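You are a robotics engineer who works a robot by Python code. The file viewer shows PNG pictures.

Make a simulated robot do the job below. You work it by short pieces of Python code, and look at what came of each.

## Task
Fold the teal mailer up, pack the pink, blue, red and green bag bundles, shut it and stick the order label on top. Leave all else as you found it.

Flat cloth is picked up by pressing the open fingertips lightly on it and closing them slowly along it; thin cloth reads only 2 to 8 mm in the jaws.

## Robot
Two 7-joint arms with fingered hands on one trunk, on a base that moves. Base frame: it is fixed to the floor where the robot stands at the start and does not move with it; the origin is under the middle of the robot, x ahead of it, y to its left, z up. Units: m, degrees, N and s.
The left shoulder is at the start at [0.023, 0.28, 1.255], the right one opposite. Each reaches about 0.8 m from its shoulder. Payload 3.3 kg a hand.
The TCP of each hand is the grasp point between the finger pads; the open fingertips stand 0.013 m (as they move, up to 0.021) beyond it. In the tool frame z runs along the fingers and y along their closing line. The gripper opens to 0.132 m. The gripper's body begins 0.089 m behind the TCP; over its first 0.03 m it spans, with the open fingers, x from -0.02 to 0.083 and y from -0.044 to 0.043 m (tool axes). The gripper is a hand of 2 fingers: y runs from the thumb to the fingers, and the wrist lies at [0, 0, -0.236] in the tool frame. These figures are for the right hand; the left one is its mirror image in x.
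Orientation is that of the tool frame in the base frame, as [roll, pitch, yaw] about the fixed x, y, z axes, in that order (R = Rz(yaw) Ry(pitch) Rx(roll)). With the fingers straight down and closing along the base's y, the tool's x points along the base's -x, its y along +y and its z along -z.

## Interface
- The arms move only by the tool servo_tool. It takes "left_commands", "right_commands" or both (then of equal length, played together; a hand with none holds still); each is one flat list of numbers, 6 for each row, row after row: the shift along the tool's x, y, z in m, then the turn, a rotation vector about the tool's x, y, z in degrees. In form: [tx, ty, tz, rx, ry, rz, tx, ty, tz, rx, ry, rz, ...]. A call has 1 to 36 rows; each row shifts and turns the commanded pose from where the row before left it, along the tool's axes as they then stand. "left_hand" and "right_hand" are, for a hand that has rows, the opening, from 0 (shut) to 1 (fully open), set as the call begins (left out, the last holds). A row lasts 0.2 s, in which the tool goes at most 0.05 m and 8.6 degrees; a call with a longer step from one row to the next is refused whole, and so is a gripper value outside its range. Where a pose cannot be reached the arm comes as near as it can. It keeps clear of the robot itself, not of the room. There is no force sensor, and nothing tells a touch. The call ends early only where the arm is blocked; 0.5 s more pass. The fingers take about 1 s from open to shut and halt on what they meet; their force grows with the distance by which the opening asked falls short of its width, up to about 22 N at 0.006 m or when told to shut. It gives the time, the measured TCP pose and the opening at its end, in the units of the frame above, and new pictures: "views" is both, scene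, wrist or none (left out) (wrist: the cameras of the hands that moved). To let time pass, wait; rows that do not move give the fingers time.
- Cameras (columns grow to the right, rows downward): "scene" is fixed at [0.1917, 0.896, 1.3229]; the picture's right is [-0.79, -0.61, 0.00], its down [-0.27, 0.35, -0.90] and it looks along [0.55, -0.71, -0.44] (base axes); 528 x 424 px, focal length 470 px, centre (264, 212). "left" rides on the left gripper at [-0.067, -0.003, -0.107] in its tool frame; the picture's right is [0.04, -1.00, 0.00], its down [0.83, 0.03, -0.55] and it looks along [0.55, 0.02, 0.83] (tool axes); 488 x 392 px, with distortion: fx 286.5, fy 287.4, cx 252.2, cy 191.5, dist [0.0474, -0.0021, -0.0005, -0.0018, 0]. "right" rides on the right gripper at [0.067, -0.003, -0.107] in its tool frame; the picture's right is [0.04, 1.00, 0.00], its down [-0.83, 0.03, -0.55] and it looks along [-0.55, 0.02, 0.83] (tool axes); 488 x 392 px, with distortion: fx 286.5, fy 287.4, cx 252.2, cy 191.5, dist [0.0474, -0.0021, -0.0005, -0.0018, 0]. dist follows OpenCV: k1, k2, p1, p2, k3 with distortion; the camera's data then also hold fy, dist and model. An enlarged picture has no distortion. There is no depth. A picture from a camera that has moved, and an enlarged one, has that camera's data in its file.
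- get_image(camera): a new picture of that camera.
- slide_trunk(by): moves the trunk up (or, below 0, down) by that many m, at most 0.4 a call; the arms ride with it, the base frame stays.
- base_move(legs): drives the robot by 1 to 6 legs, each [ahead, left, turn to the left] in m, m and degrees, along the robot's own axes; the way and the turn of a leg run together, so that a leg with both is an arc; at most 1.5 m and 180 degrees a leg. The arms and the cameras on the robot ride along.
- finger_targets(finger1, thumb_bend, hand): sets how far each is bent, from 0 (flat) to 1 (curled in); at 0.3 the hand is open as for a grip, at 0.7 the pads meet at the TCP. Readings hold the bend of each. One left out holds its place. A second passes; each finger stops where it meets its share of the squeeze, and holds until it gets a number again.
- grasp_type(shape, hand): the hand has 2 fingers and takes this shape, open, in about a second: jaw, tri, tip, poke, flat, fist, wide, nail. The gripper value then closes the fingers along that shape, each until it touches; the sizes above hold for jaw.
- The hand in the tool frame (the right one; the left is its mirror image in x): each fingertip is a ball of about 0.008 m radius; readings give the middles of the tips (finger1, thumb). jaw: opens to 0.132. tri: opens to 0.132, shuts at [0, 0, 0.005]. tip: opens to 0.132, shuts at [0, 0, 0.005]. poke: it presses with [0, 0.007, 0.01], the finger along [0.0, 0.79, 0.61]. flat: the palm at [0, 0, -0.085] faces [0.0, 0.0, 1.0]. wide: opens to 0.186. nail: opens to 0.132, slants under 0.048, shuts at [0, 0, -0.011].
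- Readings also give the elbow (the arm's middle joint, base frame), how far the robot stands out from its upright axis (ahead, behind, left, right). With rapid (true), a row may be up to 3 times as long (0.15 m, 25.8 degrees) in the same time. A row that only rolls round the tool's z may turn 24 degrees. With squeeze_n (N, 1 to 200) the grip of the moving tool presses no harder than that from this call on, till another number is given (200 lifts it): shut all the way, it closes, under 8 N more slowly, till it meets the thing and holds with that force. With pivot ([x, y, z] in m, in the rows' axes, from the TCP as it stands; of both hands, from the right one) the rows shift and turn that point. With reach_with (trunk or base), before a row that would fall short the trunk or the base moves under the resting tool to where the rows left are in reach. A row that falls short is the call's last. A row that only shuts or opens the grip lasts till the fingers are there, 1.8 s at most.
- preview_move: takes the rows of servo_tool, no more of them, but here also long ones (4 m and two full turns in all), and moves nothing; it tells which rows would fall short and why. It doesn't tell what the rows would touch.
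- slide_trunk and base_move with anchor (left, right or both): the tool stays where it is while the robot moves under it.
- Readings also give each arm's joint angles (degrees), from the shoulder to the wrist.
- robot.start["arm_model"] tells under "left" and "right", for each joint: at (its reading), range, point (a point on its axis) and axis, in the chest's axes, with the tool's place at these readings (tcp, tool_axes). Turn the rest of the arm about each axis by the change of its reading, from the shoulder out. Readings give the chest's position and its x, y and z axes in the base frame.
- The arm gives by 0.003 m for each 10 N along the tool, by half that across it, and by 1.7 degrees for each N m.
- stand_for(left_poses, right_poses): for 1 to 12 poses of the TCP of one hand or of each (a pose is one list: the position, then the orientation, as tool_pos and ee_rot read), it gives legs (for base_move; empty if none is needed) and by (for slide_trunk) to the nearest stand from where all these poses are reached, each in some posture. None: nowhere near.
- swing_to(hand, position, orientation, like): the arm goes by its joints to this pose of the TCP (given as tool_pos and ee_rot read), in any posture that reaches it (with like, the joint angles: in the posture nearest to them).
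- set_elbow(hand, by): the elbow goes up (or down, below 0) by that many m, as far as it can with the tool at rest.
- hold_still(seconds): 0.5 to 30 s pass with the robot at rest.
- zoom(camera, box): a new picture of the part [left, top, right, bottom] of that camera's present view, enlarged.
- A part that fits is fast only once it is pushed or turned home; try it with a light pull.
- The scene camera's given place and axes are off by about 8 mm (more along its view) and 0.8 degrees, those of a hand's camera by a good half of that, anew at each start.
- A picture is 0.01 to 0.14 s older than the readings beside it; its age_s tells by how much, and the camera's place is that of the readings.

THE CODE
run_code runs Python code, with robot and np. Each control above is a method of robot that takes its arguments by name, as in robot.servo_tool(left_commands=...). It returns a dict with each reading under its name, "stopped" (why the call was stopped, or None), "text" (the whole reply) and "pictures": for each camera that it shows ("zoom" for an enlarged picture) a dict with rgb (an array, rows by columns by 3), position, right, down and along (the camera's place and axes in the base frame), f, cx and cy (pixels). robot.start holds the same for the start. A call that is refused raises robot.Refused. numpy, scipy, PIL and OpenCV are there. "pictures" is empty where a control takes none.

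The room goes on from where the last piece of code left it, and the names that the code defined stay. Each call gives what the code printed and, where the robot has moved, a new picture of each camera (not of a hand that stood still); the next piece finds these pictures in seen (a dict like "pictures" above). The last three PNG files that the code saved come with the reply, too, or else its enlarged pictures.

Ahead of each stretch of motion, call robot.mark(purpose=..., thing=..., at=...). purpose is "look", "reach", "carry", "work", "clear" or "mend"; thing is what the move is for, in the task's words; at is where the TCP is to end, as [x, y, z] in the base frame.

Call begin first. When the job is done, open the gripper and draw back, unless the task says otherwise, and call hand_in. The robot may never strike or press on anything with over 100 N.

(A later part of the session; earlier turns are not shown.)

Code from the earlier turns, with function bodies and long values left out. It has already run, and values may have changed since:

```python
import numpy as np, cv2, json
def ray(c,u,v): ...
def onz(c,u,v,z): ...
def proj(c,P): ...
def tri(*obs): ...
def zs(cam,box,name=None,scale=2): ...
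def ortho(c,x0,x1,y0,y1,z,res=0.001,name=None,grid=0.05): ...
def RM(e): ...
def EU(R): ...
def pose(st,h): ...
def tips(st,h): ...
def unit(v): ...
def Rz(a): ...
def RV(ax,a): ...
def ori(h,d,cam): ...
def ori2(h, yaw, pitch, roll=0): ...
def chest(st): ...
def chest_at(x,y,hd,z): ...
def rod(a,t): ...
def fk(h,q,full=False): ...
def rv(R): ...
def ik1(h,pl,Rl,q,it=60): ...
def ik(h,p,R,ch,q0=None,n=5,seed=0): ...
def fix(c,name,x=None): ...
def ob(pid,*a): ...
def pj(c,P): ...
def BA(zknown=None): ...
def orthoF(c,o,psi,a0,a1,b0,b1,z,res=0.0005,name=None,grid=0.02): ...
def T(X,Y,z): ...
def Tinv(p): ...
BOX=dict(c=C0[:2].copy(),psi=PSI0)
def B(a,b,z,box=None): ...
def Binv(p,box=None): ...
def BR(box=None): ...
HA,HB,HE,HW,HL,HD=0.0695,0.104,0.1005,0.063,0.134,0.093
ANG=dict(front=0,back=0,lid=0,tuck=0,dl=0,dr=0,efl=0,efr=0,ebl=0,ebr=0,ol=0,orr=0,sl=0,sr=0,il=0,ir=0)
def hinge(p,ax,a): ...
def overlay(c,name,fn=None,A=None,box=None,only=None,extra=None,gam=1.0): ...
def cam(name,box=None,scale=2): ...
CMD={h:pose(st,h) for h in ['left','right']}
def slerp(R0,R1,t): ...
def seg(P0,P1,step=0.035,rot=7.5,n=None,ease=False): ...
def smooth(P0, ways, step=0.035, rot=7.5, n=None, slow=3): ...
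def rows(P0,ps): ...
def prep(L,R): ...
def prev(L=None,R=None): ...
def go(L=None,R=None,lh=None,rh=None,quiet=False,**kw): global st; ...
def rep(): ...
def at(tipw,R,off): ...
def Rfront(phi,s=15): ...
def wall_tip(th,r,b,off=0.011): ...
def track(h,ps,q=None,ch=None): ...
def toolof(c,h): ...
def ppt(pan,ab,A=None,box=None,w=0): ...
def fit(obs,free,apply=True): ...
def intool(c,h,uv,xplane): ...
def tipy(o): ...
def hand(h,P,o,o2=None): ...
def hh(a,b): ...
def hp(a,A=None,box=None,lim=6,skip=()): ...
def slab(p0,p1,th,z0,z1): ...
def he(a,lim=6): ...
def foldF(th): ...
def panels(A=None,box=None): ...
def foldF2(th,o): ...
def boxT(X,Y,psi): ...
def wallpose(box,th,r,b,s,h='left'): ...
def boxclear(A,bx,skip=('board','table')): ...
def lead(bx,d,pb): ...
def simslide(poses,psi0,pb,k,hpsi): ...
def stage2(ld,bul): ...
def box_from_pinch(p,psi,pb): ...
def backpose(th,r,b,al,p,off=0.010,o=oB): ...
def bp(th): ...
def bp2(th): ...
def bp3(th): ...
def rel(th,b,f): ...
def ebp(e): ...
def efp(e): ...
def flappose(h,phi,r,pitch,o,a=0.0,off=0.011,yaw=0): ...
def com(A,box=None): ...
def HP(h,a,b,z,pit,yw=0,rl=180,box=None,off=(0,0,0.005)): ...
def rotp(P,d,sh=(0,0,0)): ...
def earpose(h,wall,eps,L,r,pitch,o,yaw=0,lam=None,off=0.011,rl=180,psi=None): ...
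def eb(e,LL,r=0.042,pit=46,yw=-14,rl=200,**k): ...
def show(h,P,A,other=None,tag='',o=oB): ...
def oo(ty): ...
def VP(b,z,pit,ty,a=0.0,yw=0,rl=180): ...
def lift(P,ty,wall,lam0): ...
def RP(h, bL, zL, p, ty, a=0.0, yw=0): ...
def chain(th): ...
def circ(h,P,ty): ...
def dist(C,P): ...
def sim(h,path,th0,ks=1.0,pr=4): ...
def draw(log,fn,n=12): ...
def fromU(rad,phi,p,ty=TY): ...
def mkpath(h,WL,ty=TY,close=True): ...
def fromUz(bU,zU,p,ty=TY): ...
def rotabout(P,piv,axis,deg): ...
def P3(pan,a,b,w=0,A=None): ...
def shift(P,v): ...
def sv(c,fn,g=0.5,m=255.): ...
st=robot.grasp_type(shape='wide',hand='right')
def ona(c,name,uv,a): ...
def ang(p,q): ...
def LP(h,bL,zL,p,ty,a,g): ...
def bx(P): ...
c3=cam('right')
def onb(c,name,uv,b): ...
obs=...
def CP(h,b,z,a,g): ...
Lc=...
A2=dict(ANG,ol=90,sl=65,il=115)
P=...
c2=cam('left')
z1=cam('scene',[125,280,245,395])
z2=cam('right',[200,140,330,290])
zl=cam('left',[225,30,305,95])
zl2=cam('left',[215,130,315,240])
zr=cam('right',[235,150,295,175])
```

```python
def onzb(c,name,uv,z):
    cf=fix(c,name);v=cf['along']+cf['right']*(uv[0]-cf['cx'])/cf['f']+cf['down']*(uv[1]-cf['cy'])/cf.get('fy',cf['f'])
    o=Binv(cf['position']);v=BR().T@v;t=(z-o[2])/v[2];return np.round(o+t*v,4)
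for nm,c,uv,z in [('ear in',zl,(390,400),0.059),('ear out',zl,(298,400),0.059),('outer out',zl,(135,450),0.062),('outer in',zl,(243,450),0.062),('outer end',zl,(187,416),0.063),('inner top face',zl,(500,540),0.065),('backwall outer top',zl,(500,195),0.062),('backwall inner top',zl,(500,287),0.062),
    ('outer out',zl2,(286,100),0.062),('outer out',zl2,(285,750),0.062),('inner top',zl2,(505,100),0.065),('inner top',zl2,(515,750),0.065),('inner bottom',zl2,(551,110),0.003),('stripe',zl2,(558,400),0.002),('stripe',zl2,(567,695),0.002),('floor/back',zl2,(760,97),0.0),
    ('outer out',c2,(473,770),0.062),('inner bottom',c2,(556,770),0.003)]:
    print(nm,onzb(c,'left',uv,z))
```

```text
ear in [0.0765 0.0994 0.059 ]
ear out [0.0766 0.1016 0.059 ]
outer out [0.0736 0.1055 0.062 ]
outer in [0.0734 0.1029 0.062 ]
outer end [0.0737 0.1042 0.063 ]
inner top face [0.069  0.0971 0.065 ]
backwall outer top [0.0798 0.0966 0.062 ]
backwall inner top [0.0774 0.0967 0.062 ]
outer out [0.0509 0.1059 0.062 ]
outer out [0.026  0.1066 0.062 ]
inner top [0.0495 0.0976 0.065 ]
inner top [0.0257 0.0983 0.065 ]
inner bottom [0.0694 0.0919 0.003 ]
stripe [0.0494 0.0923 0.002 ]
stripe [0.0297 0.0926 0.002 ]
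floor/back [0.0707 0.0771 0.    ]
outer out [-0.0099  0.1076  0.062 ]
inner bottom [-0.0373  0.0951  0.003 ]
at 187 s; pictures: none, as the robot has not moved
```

```python
Pn=shift(CMD['left'],BR()@np.array([0,0.0012,-0.0005]))
robot.mark(purpose='work',thing='left inner wall of the teal mailer',at=Pn[0].tolist())
go([Pn,Pn],lh=0.0,squeeze_n=11,quiet=True)
Pr=shift(CMD['right'],BR()@np.array([0.0008,0,0]))
go(R=[Pr,Pr],rh=0.745,squeeze_n=15)
print(st['left_fingertips'],st['left_bend'],st['right_fingertips'])
zl=cam('left',[225,30,305,95]); sv(zl,'a.png',0.6)
zl2=cam('left',[215,130,315,240]); sv(zl2,'b.png',0.6)
zr=cam('right',[235,150,295,175]); sv(zr,'c.png',0.6)
```

```text
t 188.7 chest [0.2531, 0.4205, 1.2525] stopped None
  left [0.6547 0.541  0.8306] err mm [-0.8 -1.2  0.2] deg [ 0.1  0.3 -0.1] gap 0.0109 q [82.7, 2.9, -133.3, 112.2, -71.6, -63.5, -61.4] el [0.5802, 0.6641, 1.1916]
  right [0.5842 0.3522 0.8429] err mm [-3.   0.3  1.7] deg [0.3 0.1 0.1] gap 0.142 q [66.7, 35.3, -112.4, 94.1, -9.3, 12.9, -37.8] el [0.452, -0.03, 1.1389]
[[-0.0005, 0.0109, 0.0039], [0.0004, -0.011, 0.0036]] [0.69, 0.67] [[-0.0007, 0.0764, 0.0031], [-0.0001, -0.075, 0.0048]]
at 189 s; pictures: scene, left, a.png, b.png, c.png
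```

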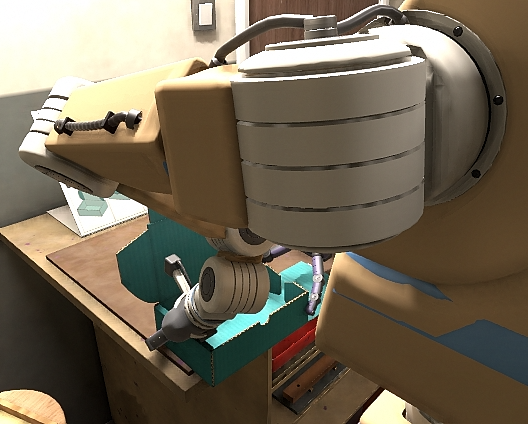

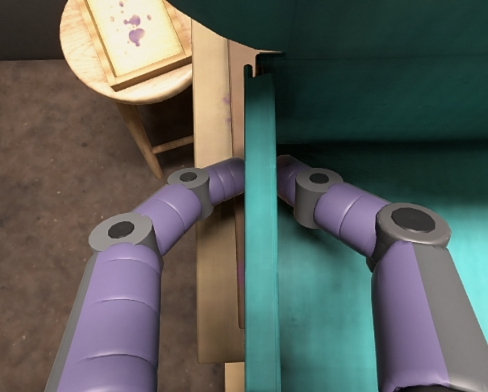

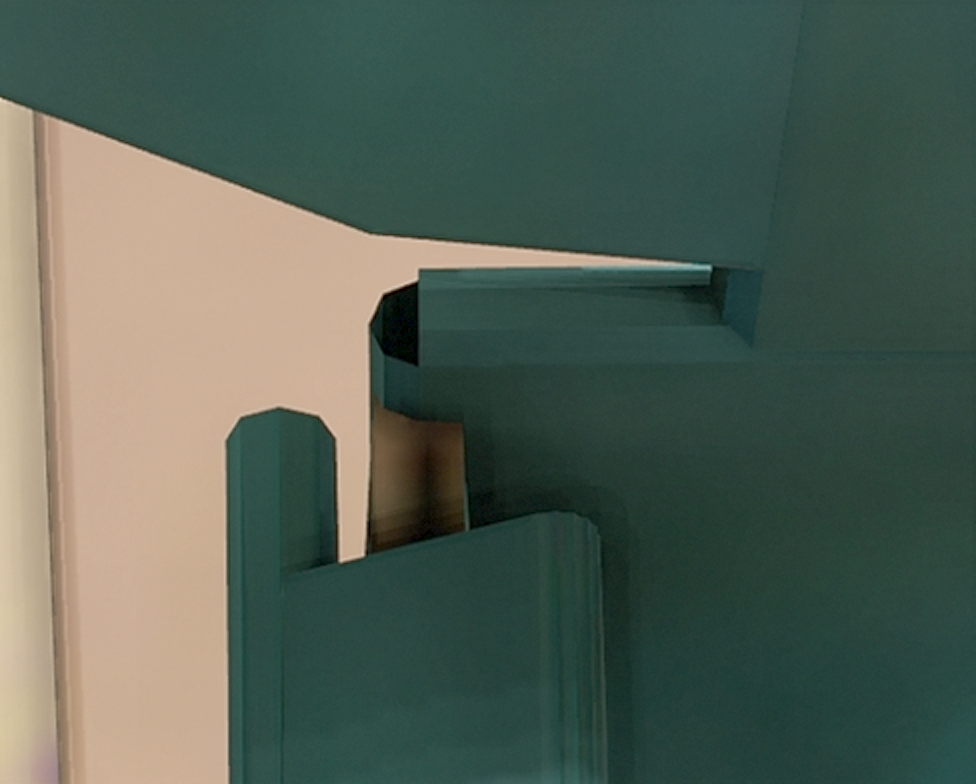

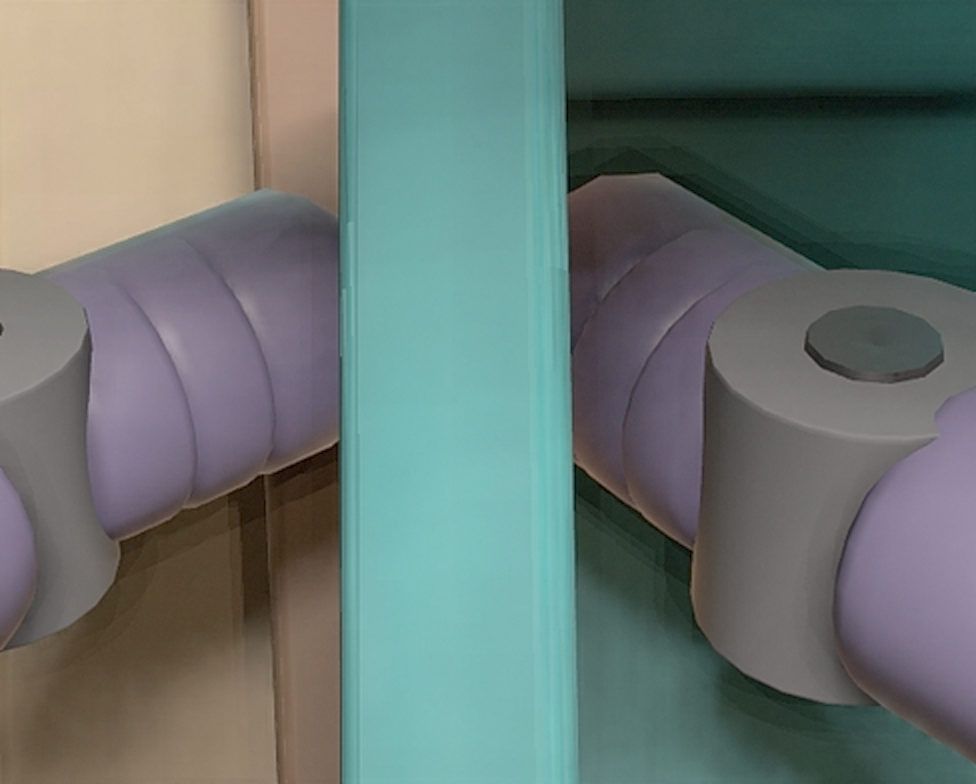

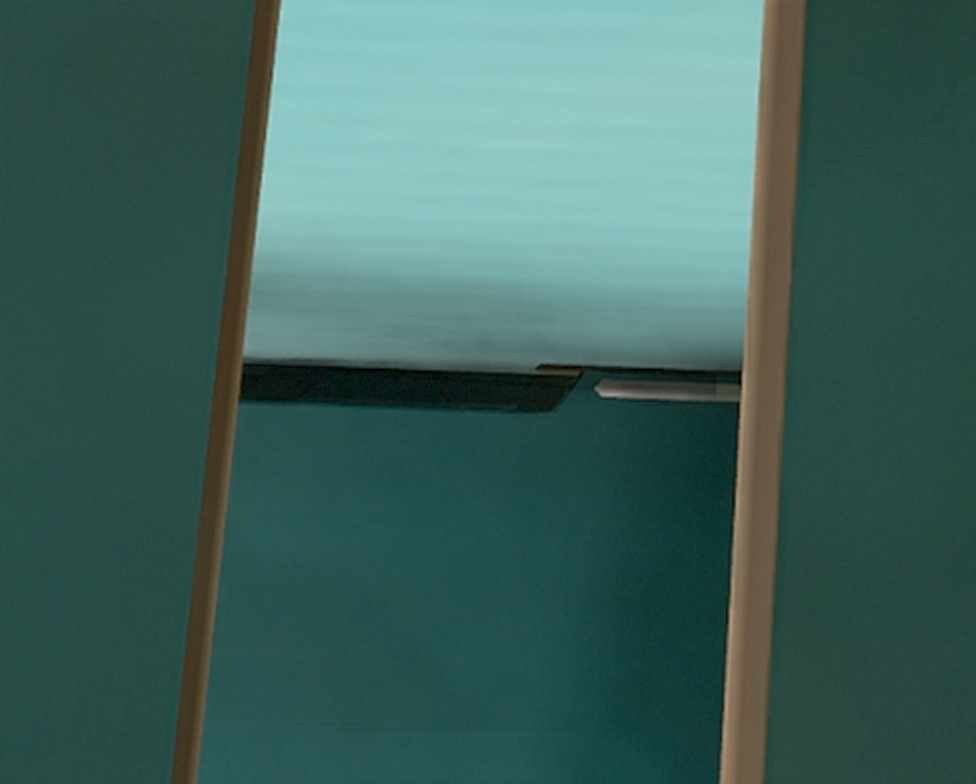

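```python
z3=cam('scene',[185,335,240,392]); sv(z3,'a.png',0.55)
c3=cam('right');c2=cam('left')
BOX.update(c=np.array([0.5955,0.4460]),psi=-7.6);ANG.update(front=90,back=87,ol=89.5,sl=68,il=112)
overlay(c3,'right','c.png',gam=0.6,only=['base','front','back','il']);overlay(c2,'left','l.png',gam=0.6,only=['base','front','back','ol','sl'])
```

```text
at 189 s; pictures: a.png, c.png, l.png
```

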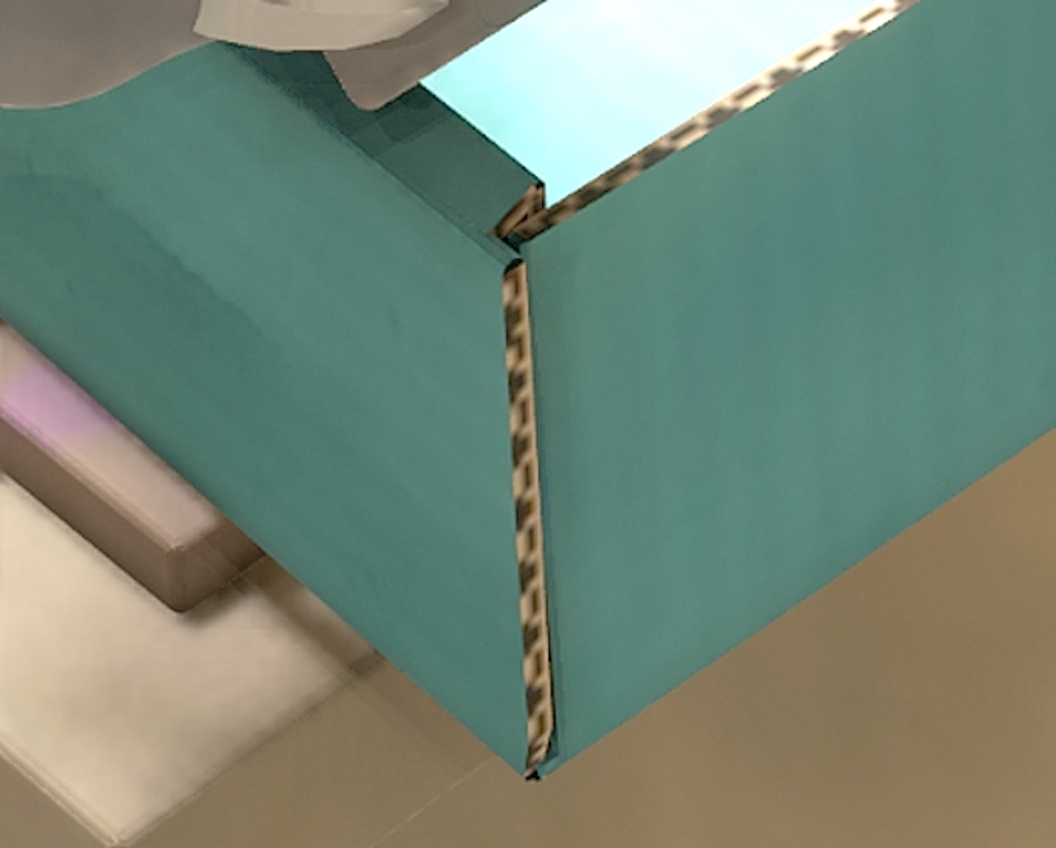

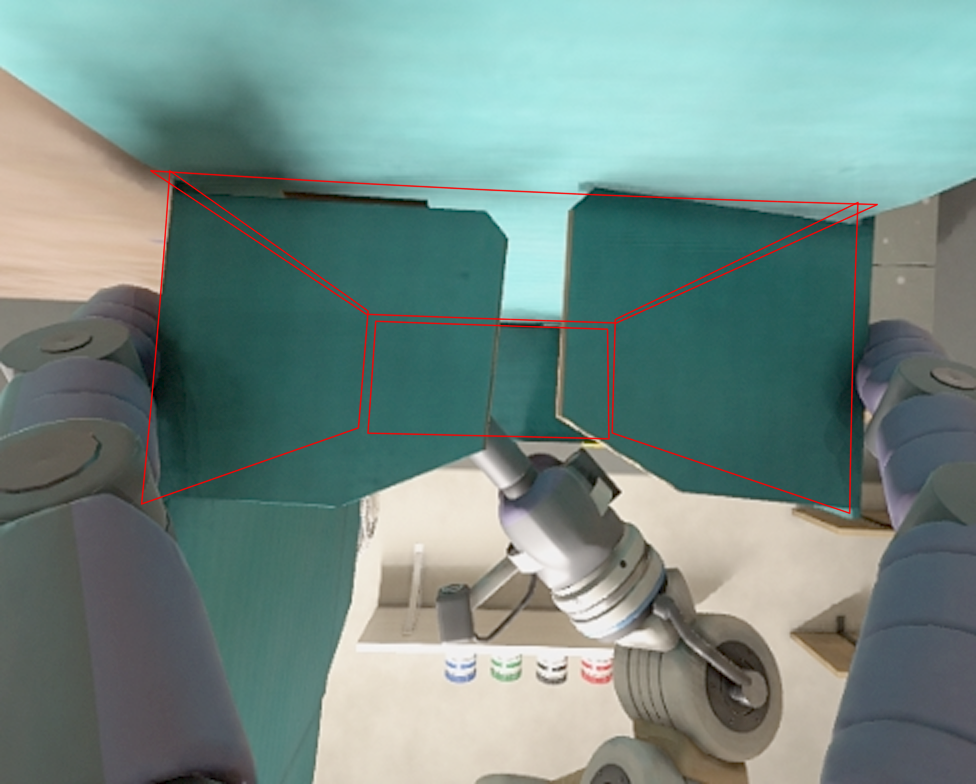

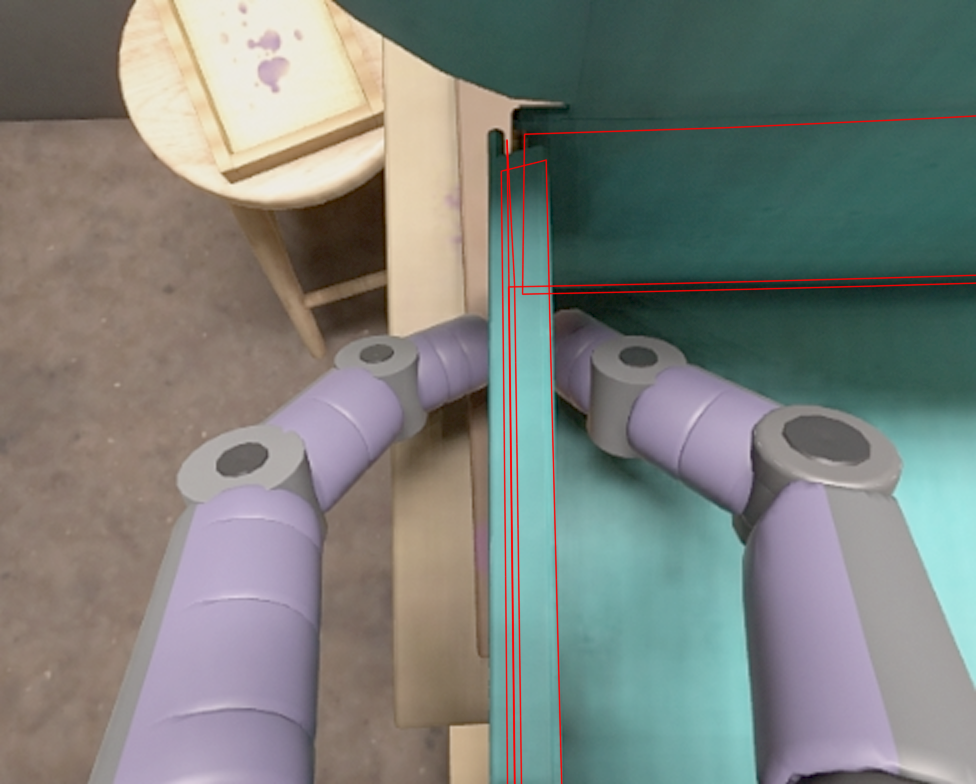

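```python
PL0=CMD['left'];TC=PL0[0]+PL0[1]@np.array([0,0,0.005]);AX=BR()@np.array([0,1.,0])
def lean(P,dg,dz,da=0.0):
    tc=P[0]+P[1]@np.array([0,0,0.005]);R=RV(AX,-dg)@P[1];return at(tc+BR()@np.array([da,0,dz]),R,[0,0,0.005])
def lrep(h='left'):
    p,R=pose(st,h);tc=p+R@np.array([0,0,0.005]);d=BR().T@R[:,2]
    sx=1 if h=='left' else -1
    print('tipc',np.round(Binv(tc),4),'lean',round(np.degrees(np.arctan2(d[0],-d[2])),1),'palm pt',np.round(Binv(p+R@np.array([sx*0.015,0,-0.0935])),4),'err box mm',np.round(BR().T@(p-CMD[h][0])*1000,1),'deg',np.round(BR().T@np.degrees(rv(R@CMD[h][1].T)),2))
lrep()
Ls=[lean(PL0,2.5,-0.002),lean(PL0,5,-0.004),lean(PL0,6.5,-0.005)]
Pr=shift(CMD['right'],BR()@np.array([-0.0018,0,0]))
robot.mark(purpose='work',thing='top of the left side wall of the teal mailer',at=Ls[-1][0].tolist())
go(Ls,[Pr]*3,rh=0.755,squeeze_n=11)
lrep()
z3=cam('scene',[165,315,240,392]); sv(z3,'a.png',0.55)
zr=cam('right',[235,150,295,175]); sv(zr,'c.png',0.6)
z2=cam('right',[200,140,330,290]); sv(z2,'r.png',0.6)
```

```text
tipc [0.0495 0.1021 0.0137] lean 42.7 palm pt [-0.0283  0.1004  0.0759] err box mm [-0.6 -1.3  0.2] deg [ 0.07  0.3  -0.13]
t 189.8 chest [0.2537, 0.4208, 1.2516] stopped None
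  left [0.6552 0.5417 0.826 ] err mm [ 0.1 -0.6  1.1] deg [ 0.2  0.7 -0.6] gap 0.0109 q [79.0, -5.9, -141.0, 108.6, -84.2, -68.5, -40.1] el [0.5681, 0.6232, 1.1733]
  right [0.5843 0.3523 0.8422] err mm [-1.1  0.2  1. ] deg [0.3 0.2 0.3] gap 0.1381 q [66.6, 35.3, -112.4, 94.3, -9.3, 12.6, -37.8] el [0.452, -0.03, 1.1389]
tipc [0.0503 0.1028 0.0095] lean 48.8 palm pt [-0.0337  0.1018  0.0631] err box mm [ 0.2 -0.6  1.1] deg [ 0.07  0.7  -0.57]
at 190 s; pictures: scene, right, left, a.png, c.png, r.png
```

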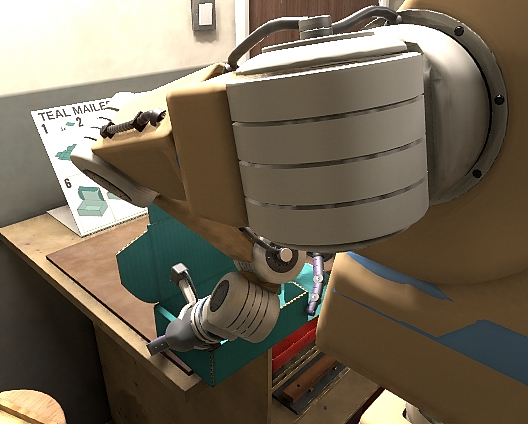

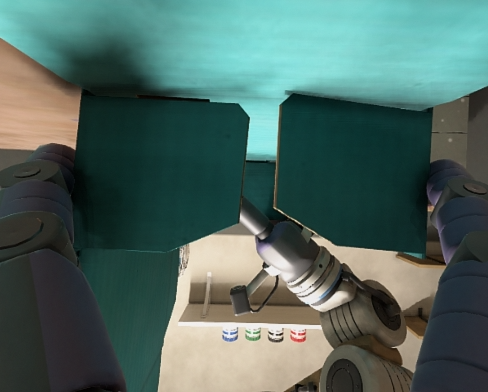

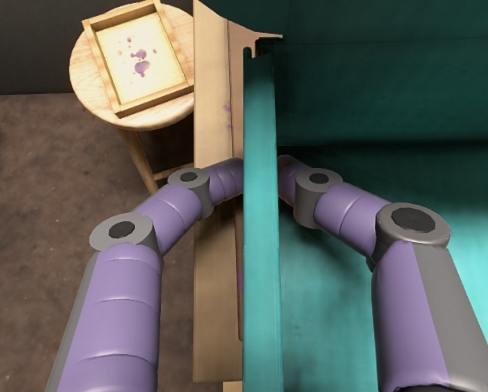

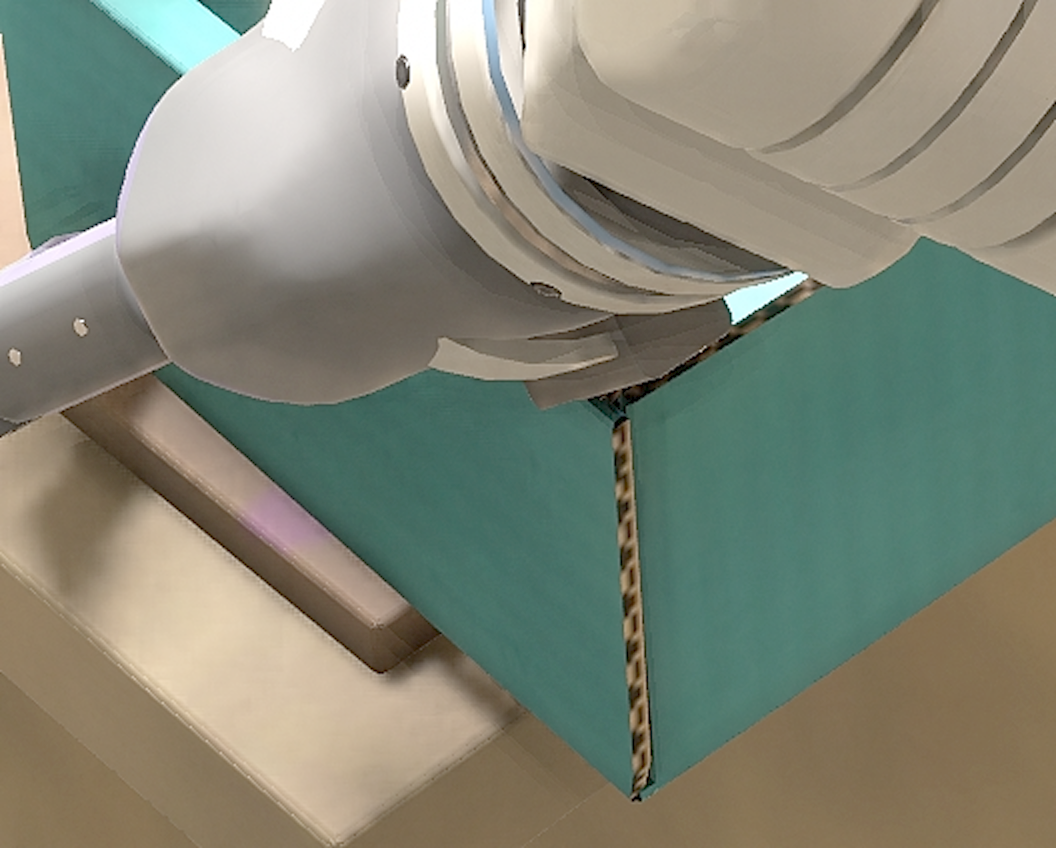

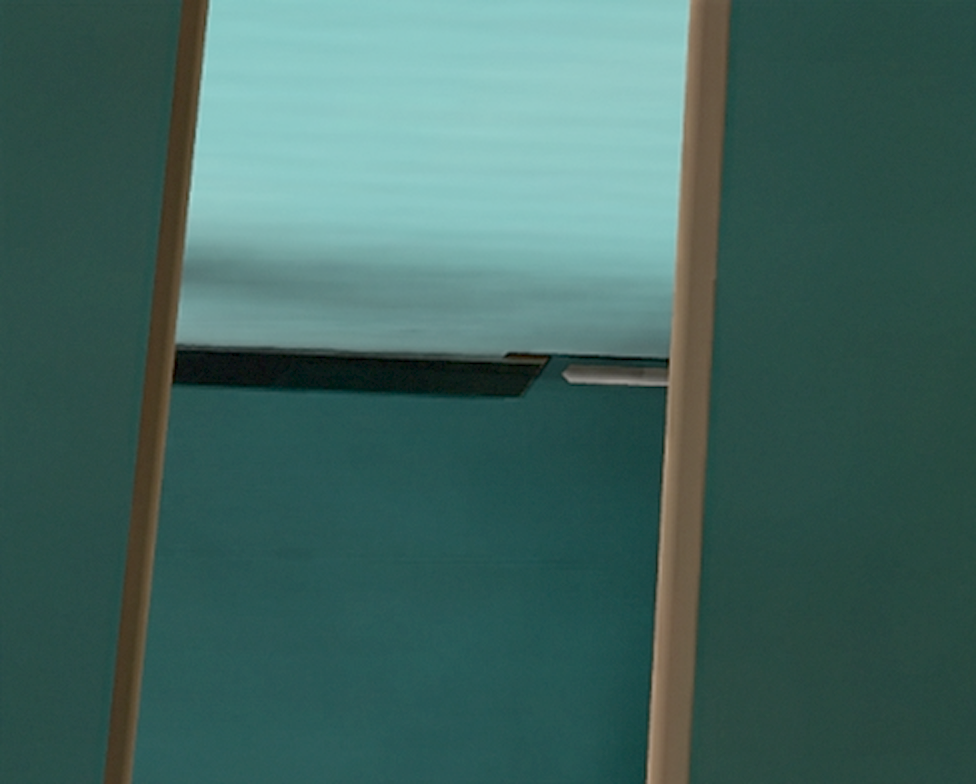

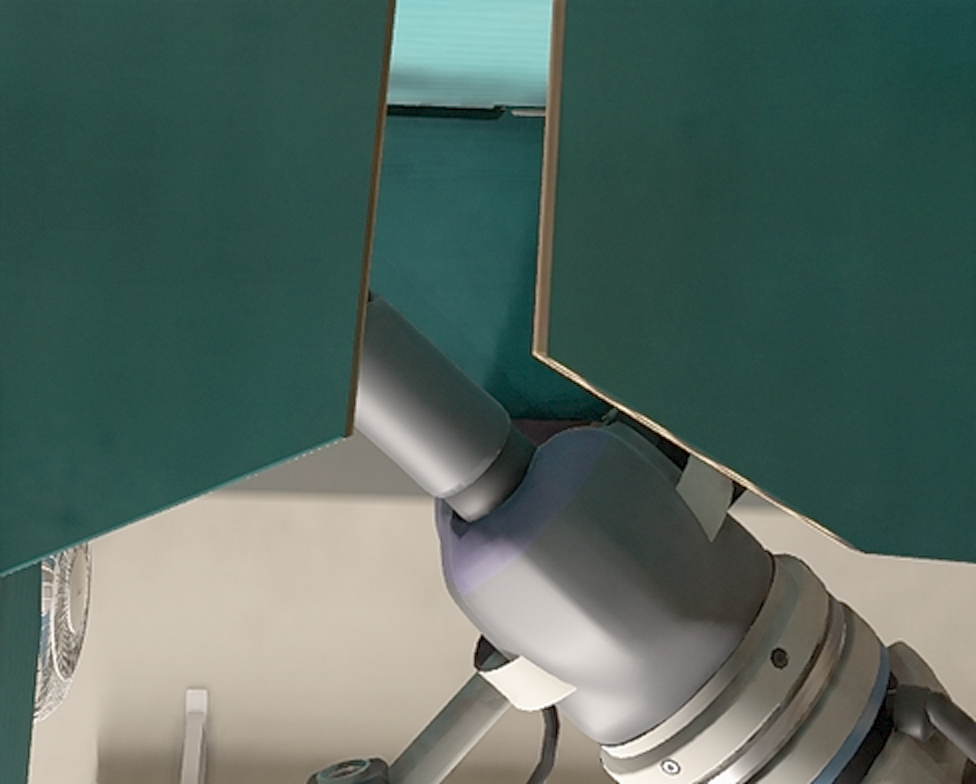

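```python
for dg in [9,11,13]:
    prev([lean(PL0,dg,-0.005-(dg-6.5)*0.0008)])
ch=chest(st)
for dg in [6.5,11]:
    P=lean(PL0,dg,-0.008)
    for q0 in [st['left_joint angles'],[62,25,-107,113,-52,-80,-113]]: print(ik('left',P[0],P[1],ch,q0=q0,n=1))
zl=cam('left',[225,10,305,75]); sv(zl,'a.png',0.6)
```

```text
1 rows | every row is in reach
left fingertips at the last pose, as now bent (base frame): [[0.659, 0.551, 0.82], [0.656, 0.53, 0.82]]
1 rows | left hand would fall short: row 1 (row 1: joint 3, 5 at its end (1 is at the shoulder); short by 0.002 m and 3.0 degrees; another posture of the arm reaches the last pose; with reach_with the robot looks for a place from which the rows are in reach)
left fingertips at the last pose, as now bent (base frame): [[0.659, 0.551, 0.818], [0.656, 0.53, 0.819]]
1 rows | left hand would fall short: row 1 (row 1: joint 3, 5 at its end (1 is at the shoulder); short by 0.004 m and 5.0 degrees; another posture of the arm reaches the last pose; with reach_with the robot looks for a place from which the rows are in reach)
left fingertips at the last pose, as now bent (base frame): [[0.659, 0.551, 0.816], [0.656, 0.53, 0.817]]
(27, array([  68,   18, -120,  110,  -53,  -82,  -99]), array([0.56, 0.74, 1.13]))
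(27, array([  68,   19, -120,  111,  -52,  -82, -100]), array([0.56, 0.74, 1.13]))
(23, array([  67,   15, -124,  108,  -57,  -88,  -90]), array([0.56, 0.72, 1.12]))
(23, array([  67,   15, -124,  108,  -57,  -88,  -90]), array([0.56, 0.72, 1.12]))
at 190 s; pictures: scene, a.png
```

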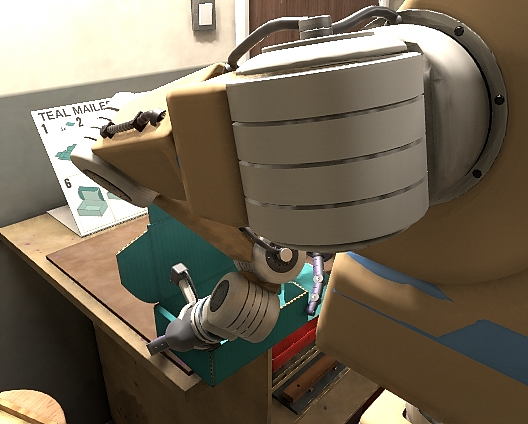

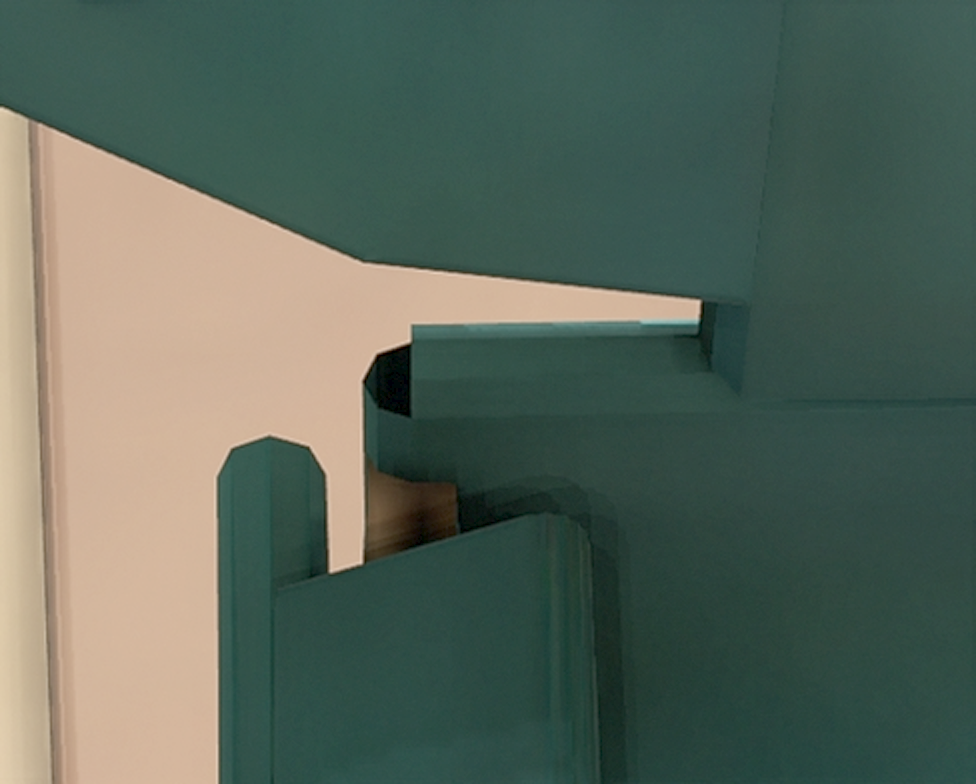

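```python
st=robot.set_elbow(hand='left',by=-0.045);rep();lrep()
Ls=[lean(PL0,9,-0.0075),lean(PL0,11,-0.009)]
prev(Ls)
```

```text
t 190.7 chest [0.2538, 0.421, 1.2517] stopped None
  left [0.6551 0.5416 0.8261] err mm [ 0.  -0.7  1.2] deg [ 0.2  0.7 -0.6] gap 0.0109 q [79.0, -6.0, -141.0, 108.7, -84.2, -68.5, -40.1] el [0.5681, 0.6232, 1.1733]
  right [0.5831 0.353  0.8424] err mm [-2.3  0.9  1.2] deg [0.4 0.2 0.2] gap 0.143 q [66.5, 35.2, -112.3, 94.2, -9.3, 12.6, -37.7] el [0.4539, -0.0271, 1.1407]
tipc [0.0502 0.1027 0.0096] lean 48.8 palm pt [-0.0338  0.1017  0.0632] err box mm [ 0.1 -0.7  1.2] deg [ 0.07  0.7  -0.57]
2 rows | left hand would fall short: row 2 (row 2: joint 3, 5 at its end (1 is at the shoulder); short by 0.002 m and 3.0 degrees; another posture of the arm reaches the last pose; with reach_with the robot looks for a place from which the rows are in reach)
left fingertips at the last pose, as now bent (base frame): [[0.659, 0.551, 0.818], [0.656, 0.53, 0.818]]
at 191 s; pictures: scene, right
```

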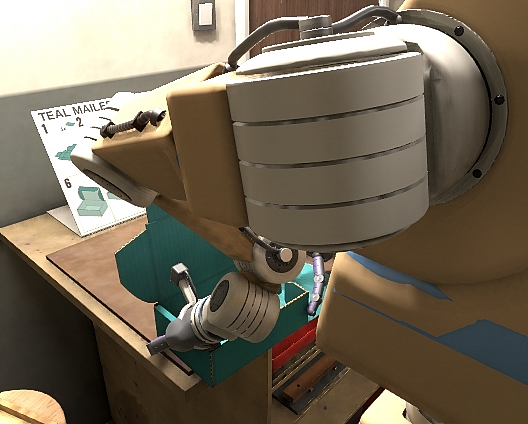

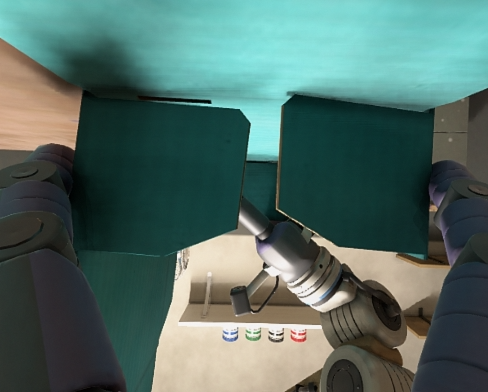

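```python
AXa=BR()@np.array([1.,0,0])
def lean2(P,dg,dz,rl=0,yw=0,da=0.0):
    tc=P[0]+P[1]@np.array([0,0,0.005]);R=Rz(yw)@RV(AXa,rl)@RV(AX,-dg)@P[1];return at(tc+BR()@np.array([da,0,dz]),R,[0,0,0.005])
for rl,yw in [(5,0),(-5,0),(0,4),(0,-4),(-8,0),(8,0)]:
    P=lean2(PL0,12,-0.009,rl,yw)
    r=robot.preview_move(left_commands=rows(CMD['left'],seg(CMD['left'],P,n=4)));print(rl,yw,r['text'].split('\n')[0][:170])
```

```text
5 0 left hand would fall short: row 4 (row 4: joint 3, 5 at its end (1 is at the shoulder); short by 0.002 m and 3.0 degrees; another posture of the arm reaches the last pose
-5 0 every row is in reach
0 4 left hand would fall short: row 4 (row 4: joint 3, 5 at its end (1 is at the shoulder); short by 0.002 m and 3.0 degrees; another posture of the arm reaches the last pose
0 -4 every row is in reach
-8 0 every row is in reach
8 0 left hand would fall short: row 3 (row 3: joint 3, 5 at its end (1 is at the shoulder); short by 0.002 m and 3.0 degrees; another posture of the arm reaches the last pose
at 191 s; pictures: scene
```

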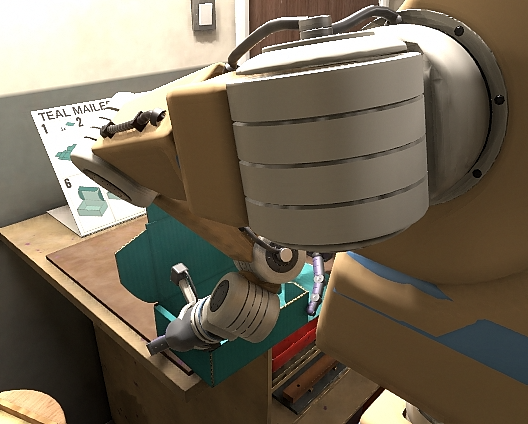

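```python
Ls=[lean2(PL0,7,-0.0055,-2,-3),lean2(PL0,9,-0.007,-2,-3),lean2(PL0,11,-0.0085,-2,-3)]
prev(Ls+[lean2(PL0,14,-0.011,-2,-3)])
robot.mark(purpose='work',thing='top of the left side wall of the teal mailer',at=Ls[-1][0].tolist())
go(Ls,squeeze_n=10)
lrep()
zl=cam('left',[215,0,315,80]); sv(zl,'a.png',0.6)
zr=cam('right',[235,150,295,175]); sv(zr,'c.png',0.6)
z2=cam('right',[200,140,330,290]); sv(z2,'r.png',0.6)
```

```text
4 rows | every row is in reach
left fingertips at the last pose, as now bent (base frame): [[0.659, 0.551, 0.815], [0.655, 0.531, 0.817]]
t 191.8 chest [0.253, 0.4207, 1.2544] stopped None
  left [0.6546 0.5403 0.8269] err mm [-0.3 -2.3  5.8] deg [ 0.6  2.1 -0.4] gap 0.0124 q [74.5, 2.0, -136.2, 108.9, -81.6, -79.5, -51.0] el [0.5697, 0.6632, 1.1525]
  right [0.5831 0.353  0.8423] err mm [-2.3  0.9  1.1] deg [ 0.2 -0.1  0.1] gap 0.1412 q [66.1, 35.0, -112.5, 93.8, -8.9, 12.6, -38.2] el [0.4512, -0.0261, 1.1392]
tipc [0.05   0.101  0.0106] lean 51.7 palm pt [-0.0365  0.1058  0.0598] err box mm [ 0.  -2.4  5.8] deg [ 0.34  2.2  -0.37]
at 192 s; pictures: scene, left, a.png, c.png, r.png
```

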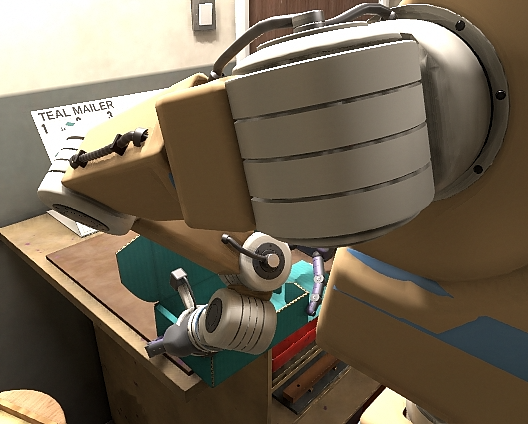

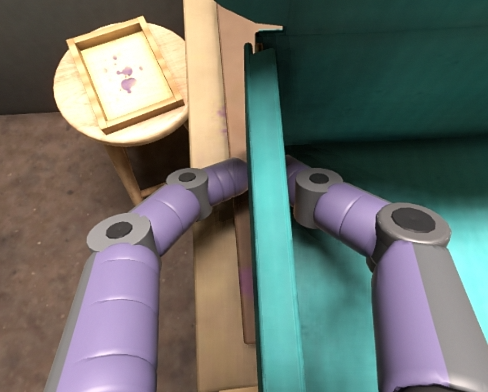

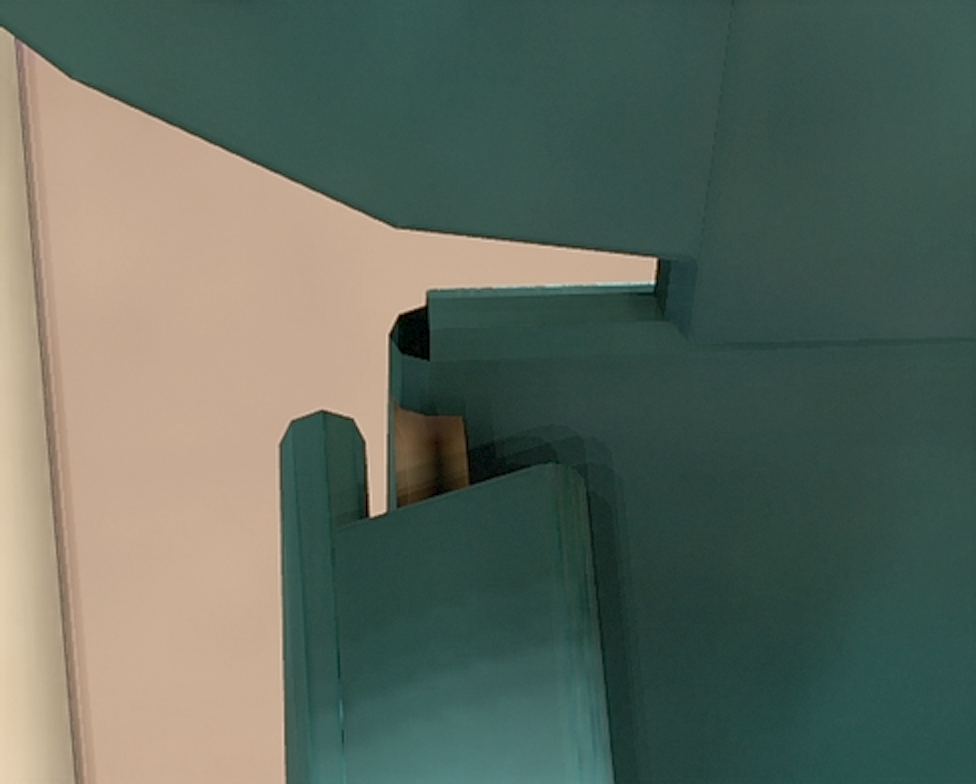

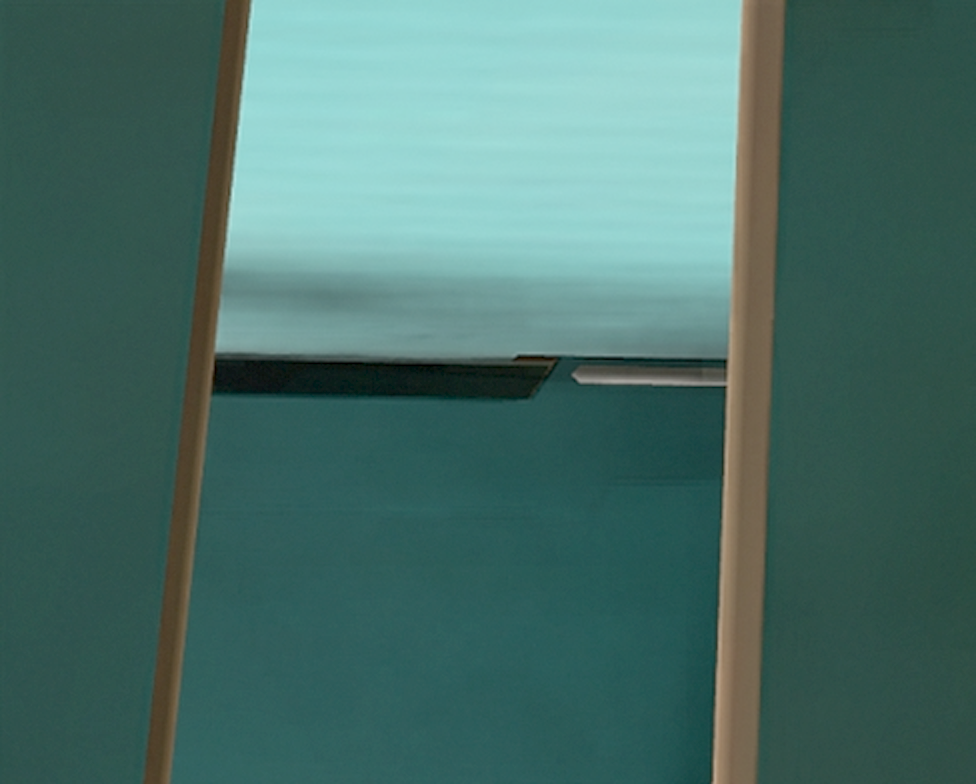

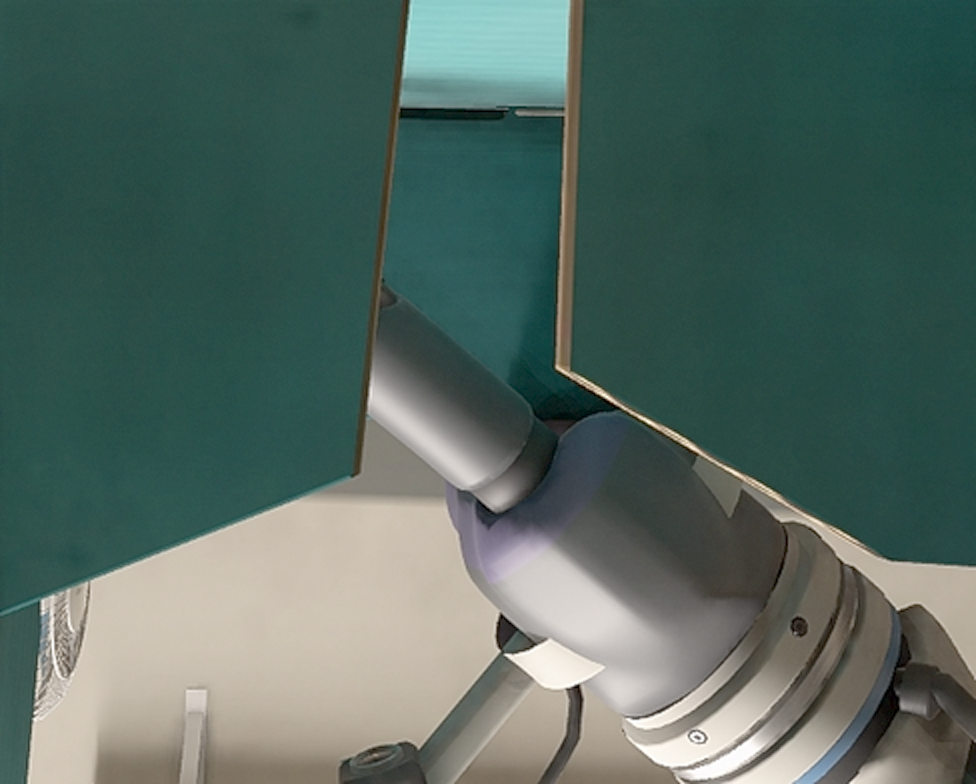

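```python
Ls=[lean2(PL0,13,-0.0108,-2,-3),lean2(PL0,15,-0.013,-2,-3)]
prev(Ls)
robot.mark(purpose='work',thing='top of the left side wall of the teal mailer',at=Ls[-1][0].tolist())
go(Ls,squeeze_n=8)
lrep()
zl=cam('left',[215,0,315,80]); sv(zl,'a.png',0.6)
zr=cam('right',[235,150,295,175]); sv(zr,'c.png',0.6)
z3=cam('scene',[145,315,240,392]); sv(z3,'b.png',0.55)
```

```text
2 rows | every row is in reach
left fingertips at the last pose, as now bent (base frame): [[0.658, 0.551, 0.814], [0.655, 0.531, 0.815]]
t 192.9 chest [0.2524, 0.4197, 1.2556] stopped None
  left [0.6525 0.5411 0.8297] err mm [-2.2 -1.6 13.3] deg [ 0.7  4.1 -0.8] gap 0.0125 q [70.2, 6.1, -131.1, 108.1, -83.6, -85.3, -55.3] el [0.5625, 0.6854, 1.1341]
  right [0.5831 0.3521 0.8426] err mm [-2.3 -0.   1.4] deg [ 0.2 -0.2  0.3] gap 0.1386 q [66.2, 34.9, -112.5, 93.5, -9.0, 12.9, -38.4] el [0.4527, -0.0252, 1.1407]
tipc [0.0479 0.1015 0.0135] lean 53.7 palm pt [-0.0402  0.107   0.0596] err box mm [-1.9 -1.8 13.3] deg [ 0.18  4.18 -0.77]
at 193 s; pictures: scene, a.png, c.png, b.png
```

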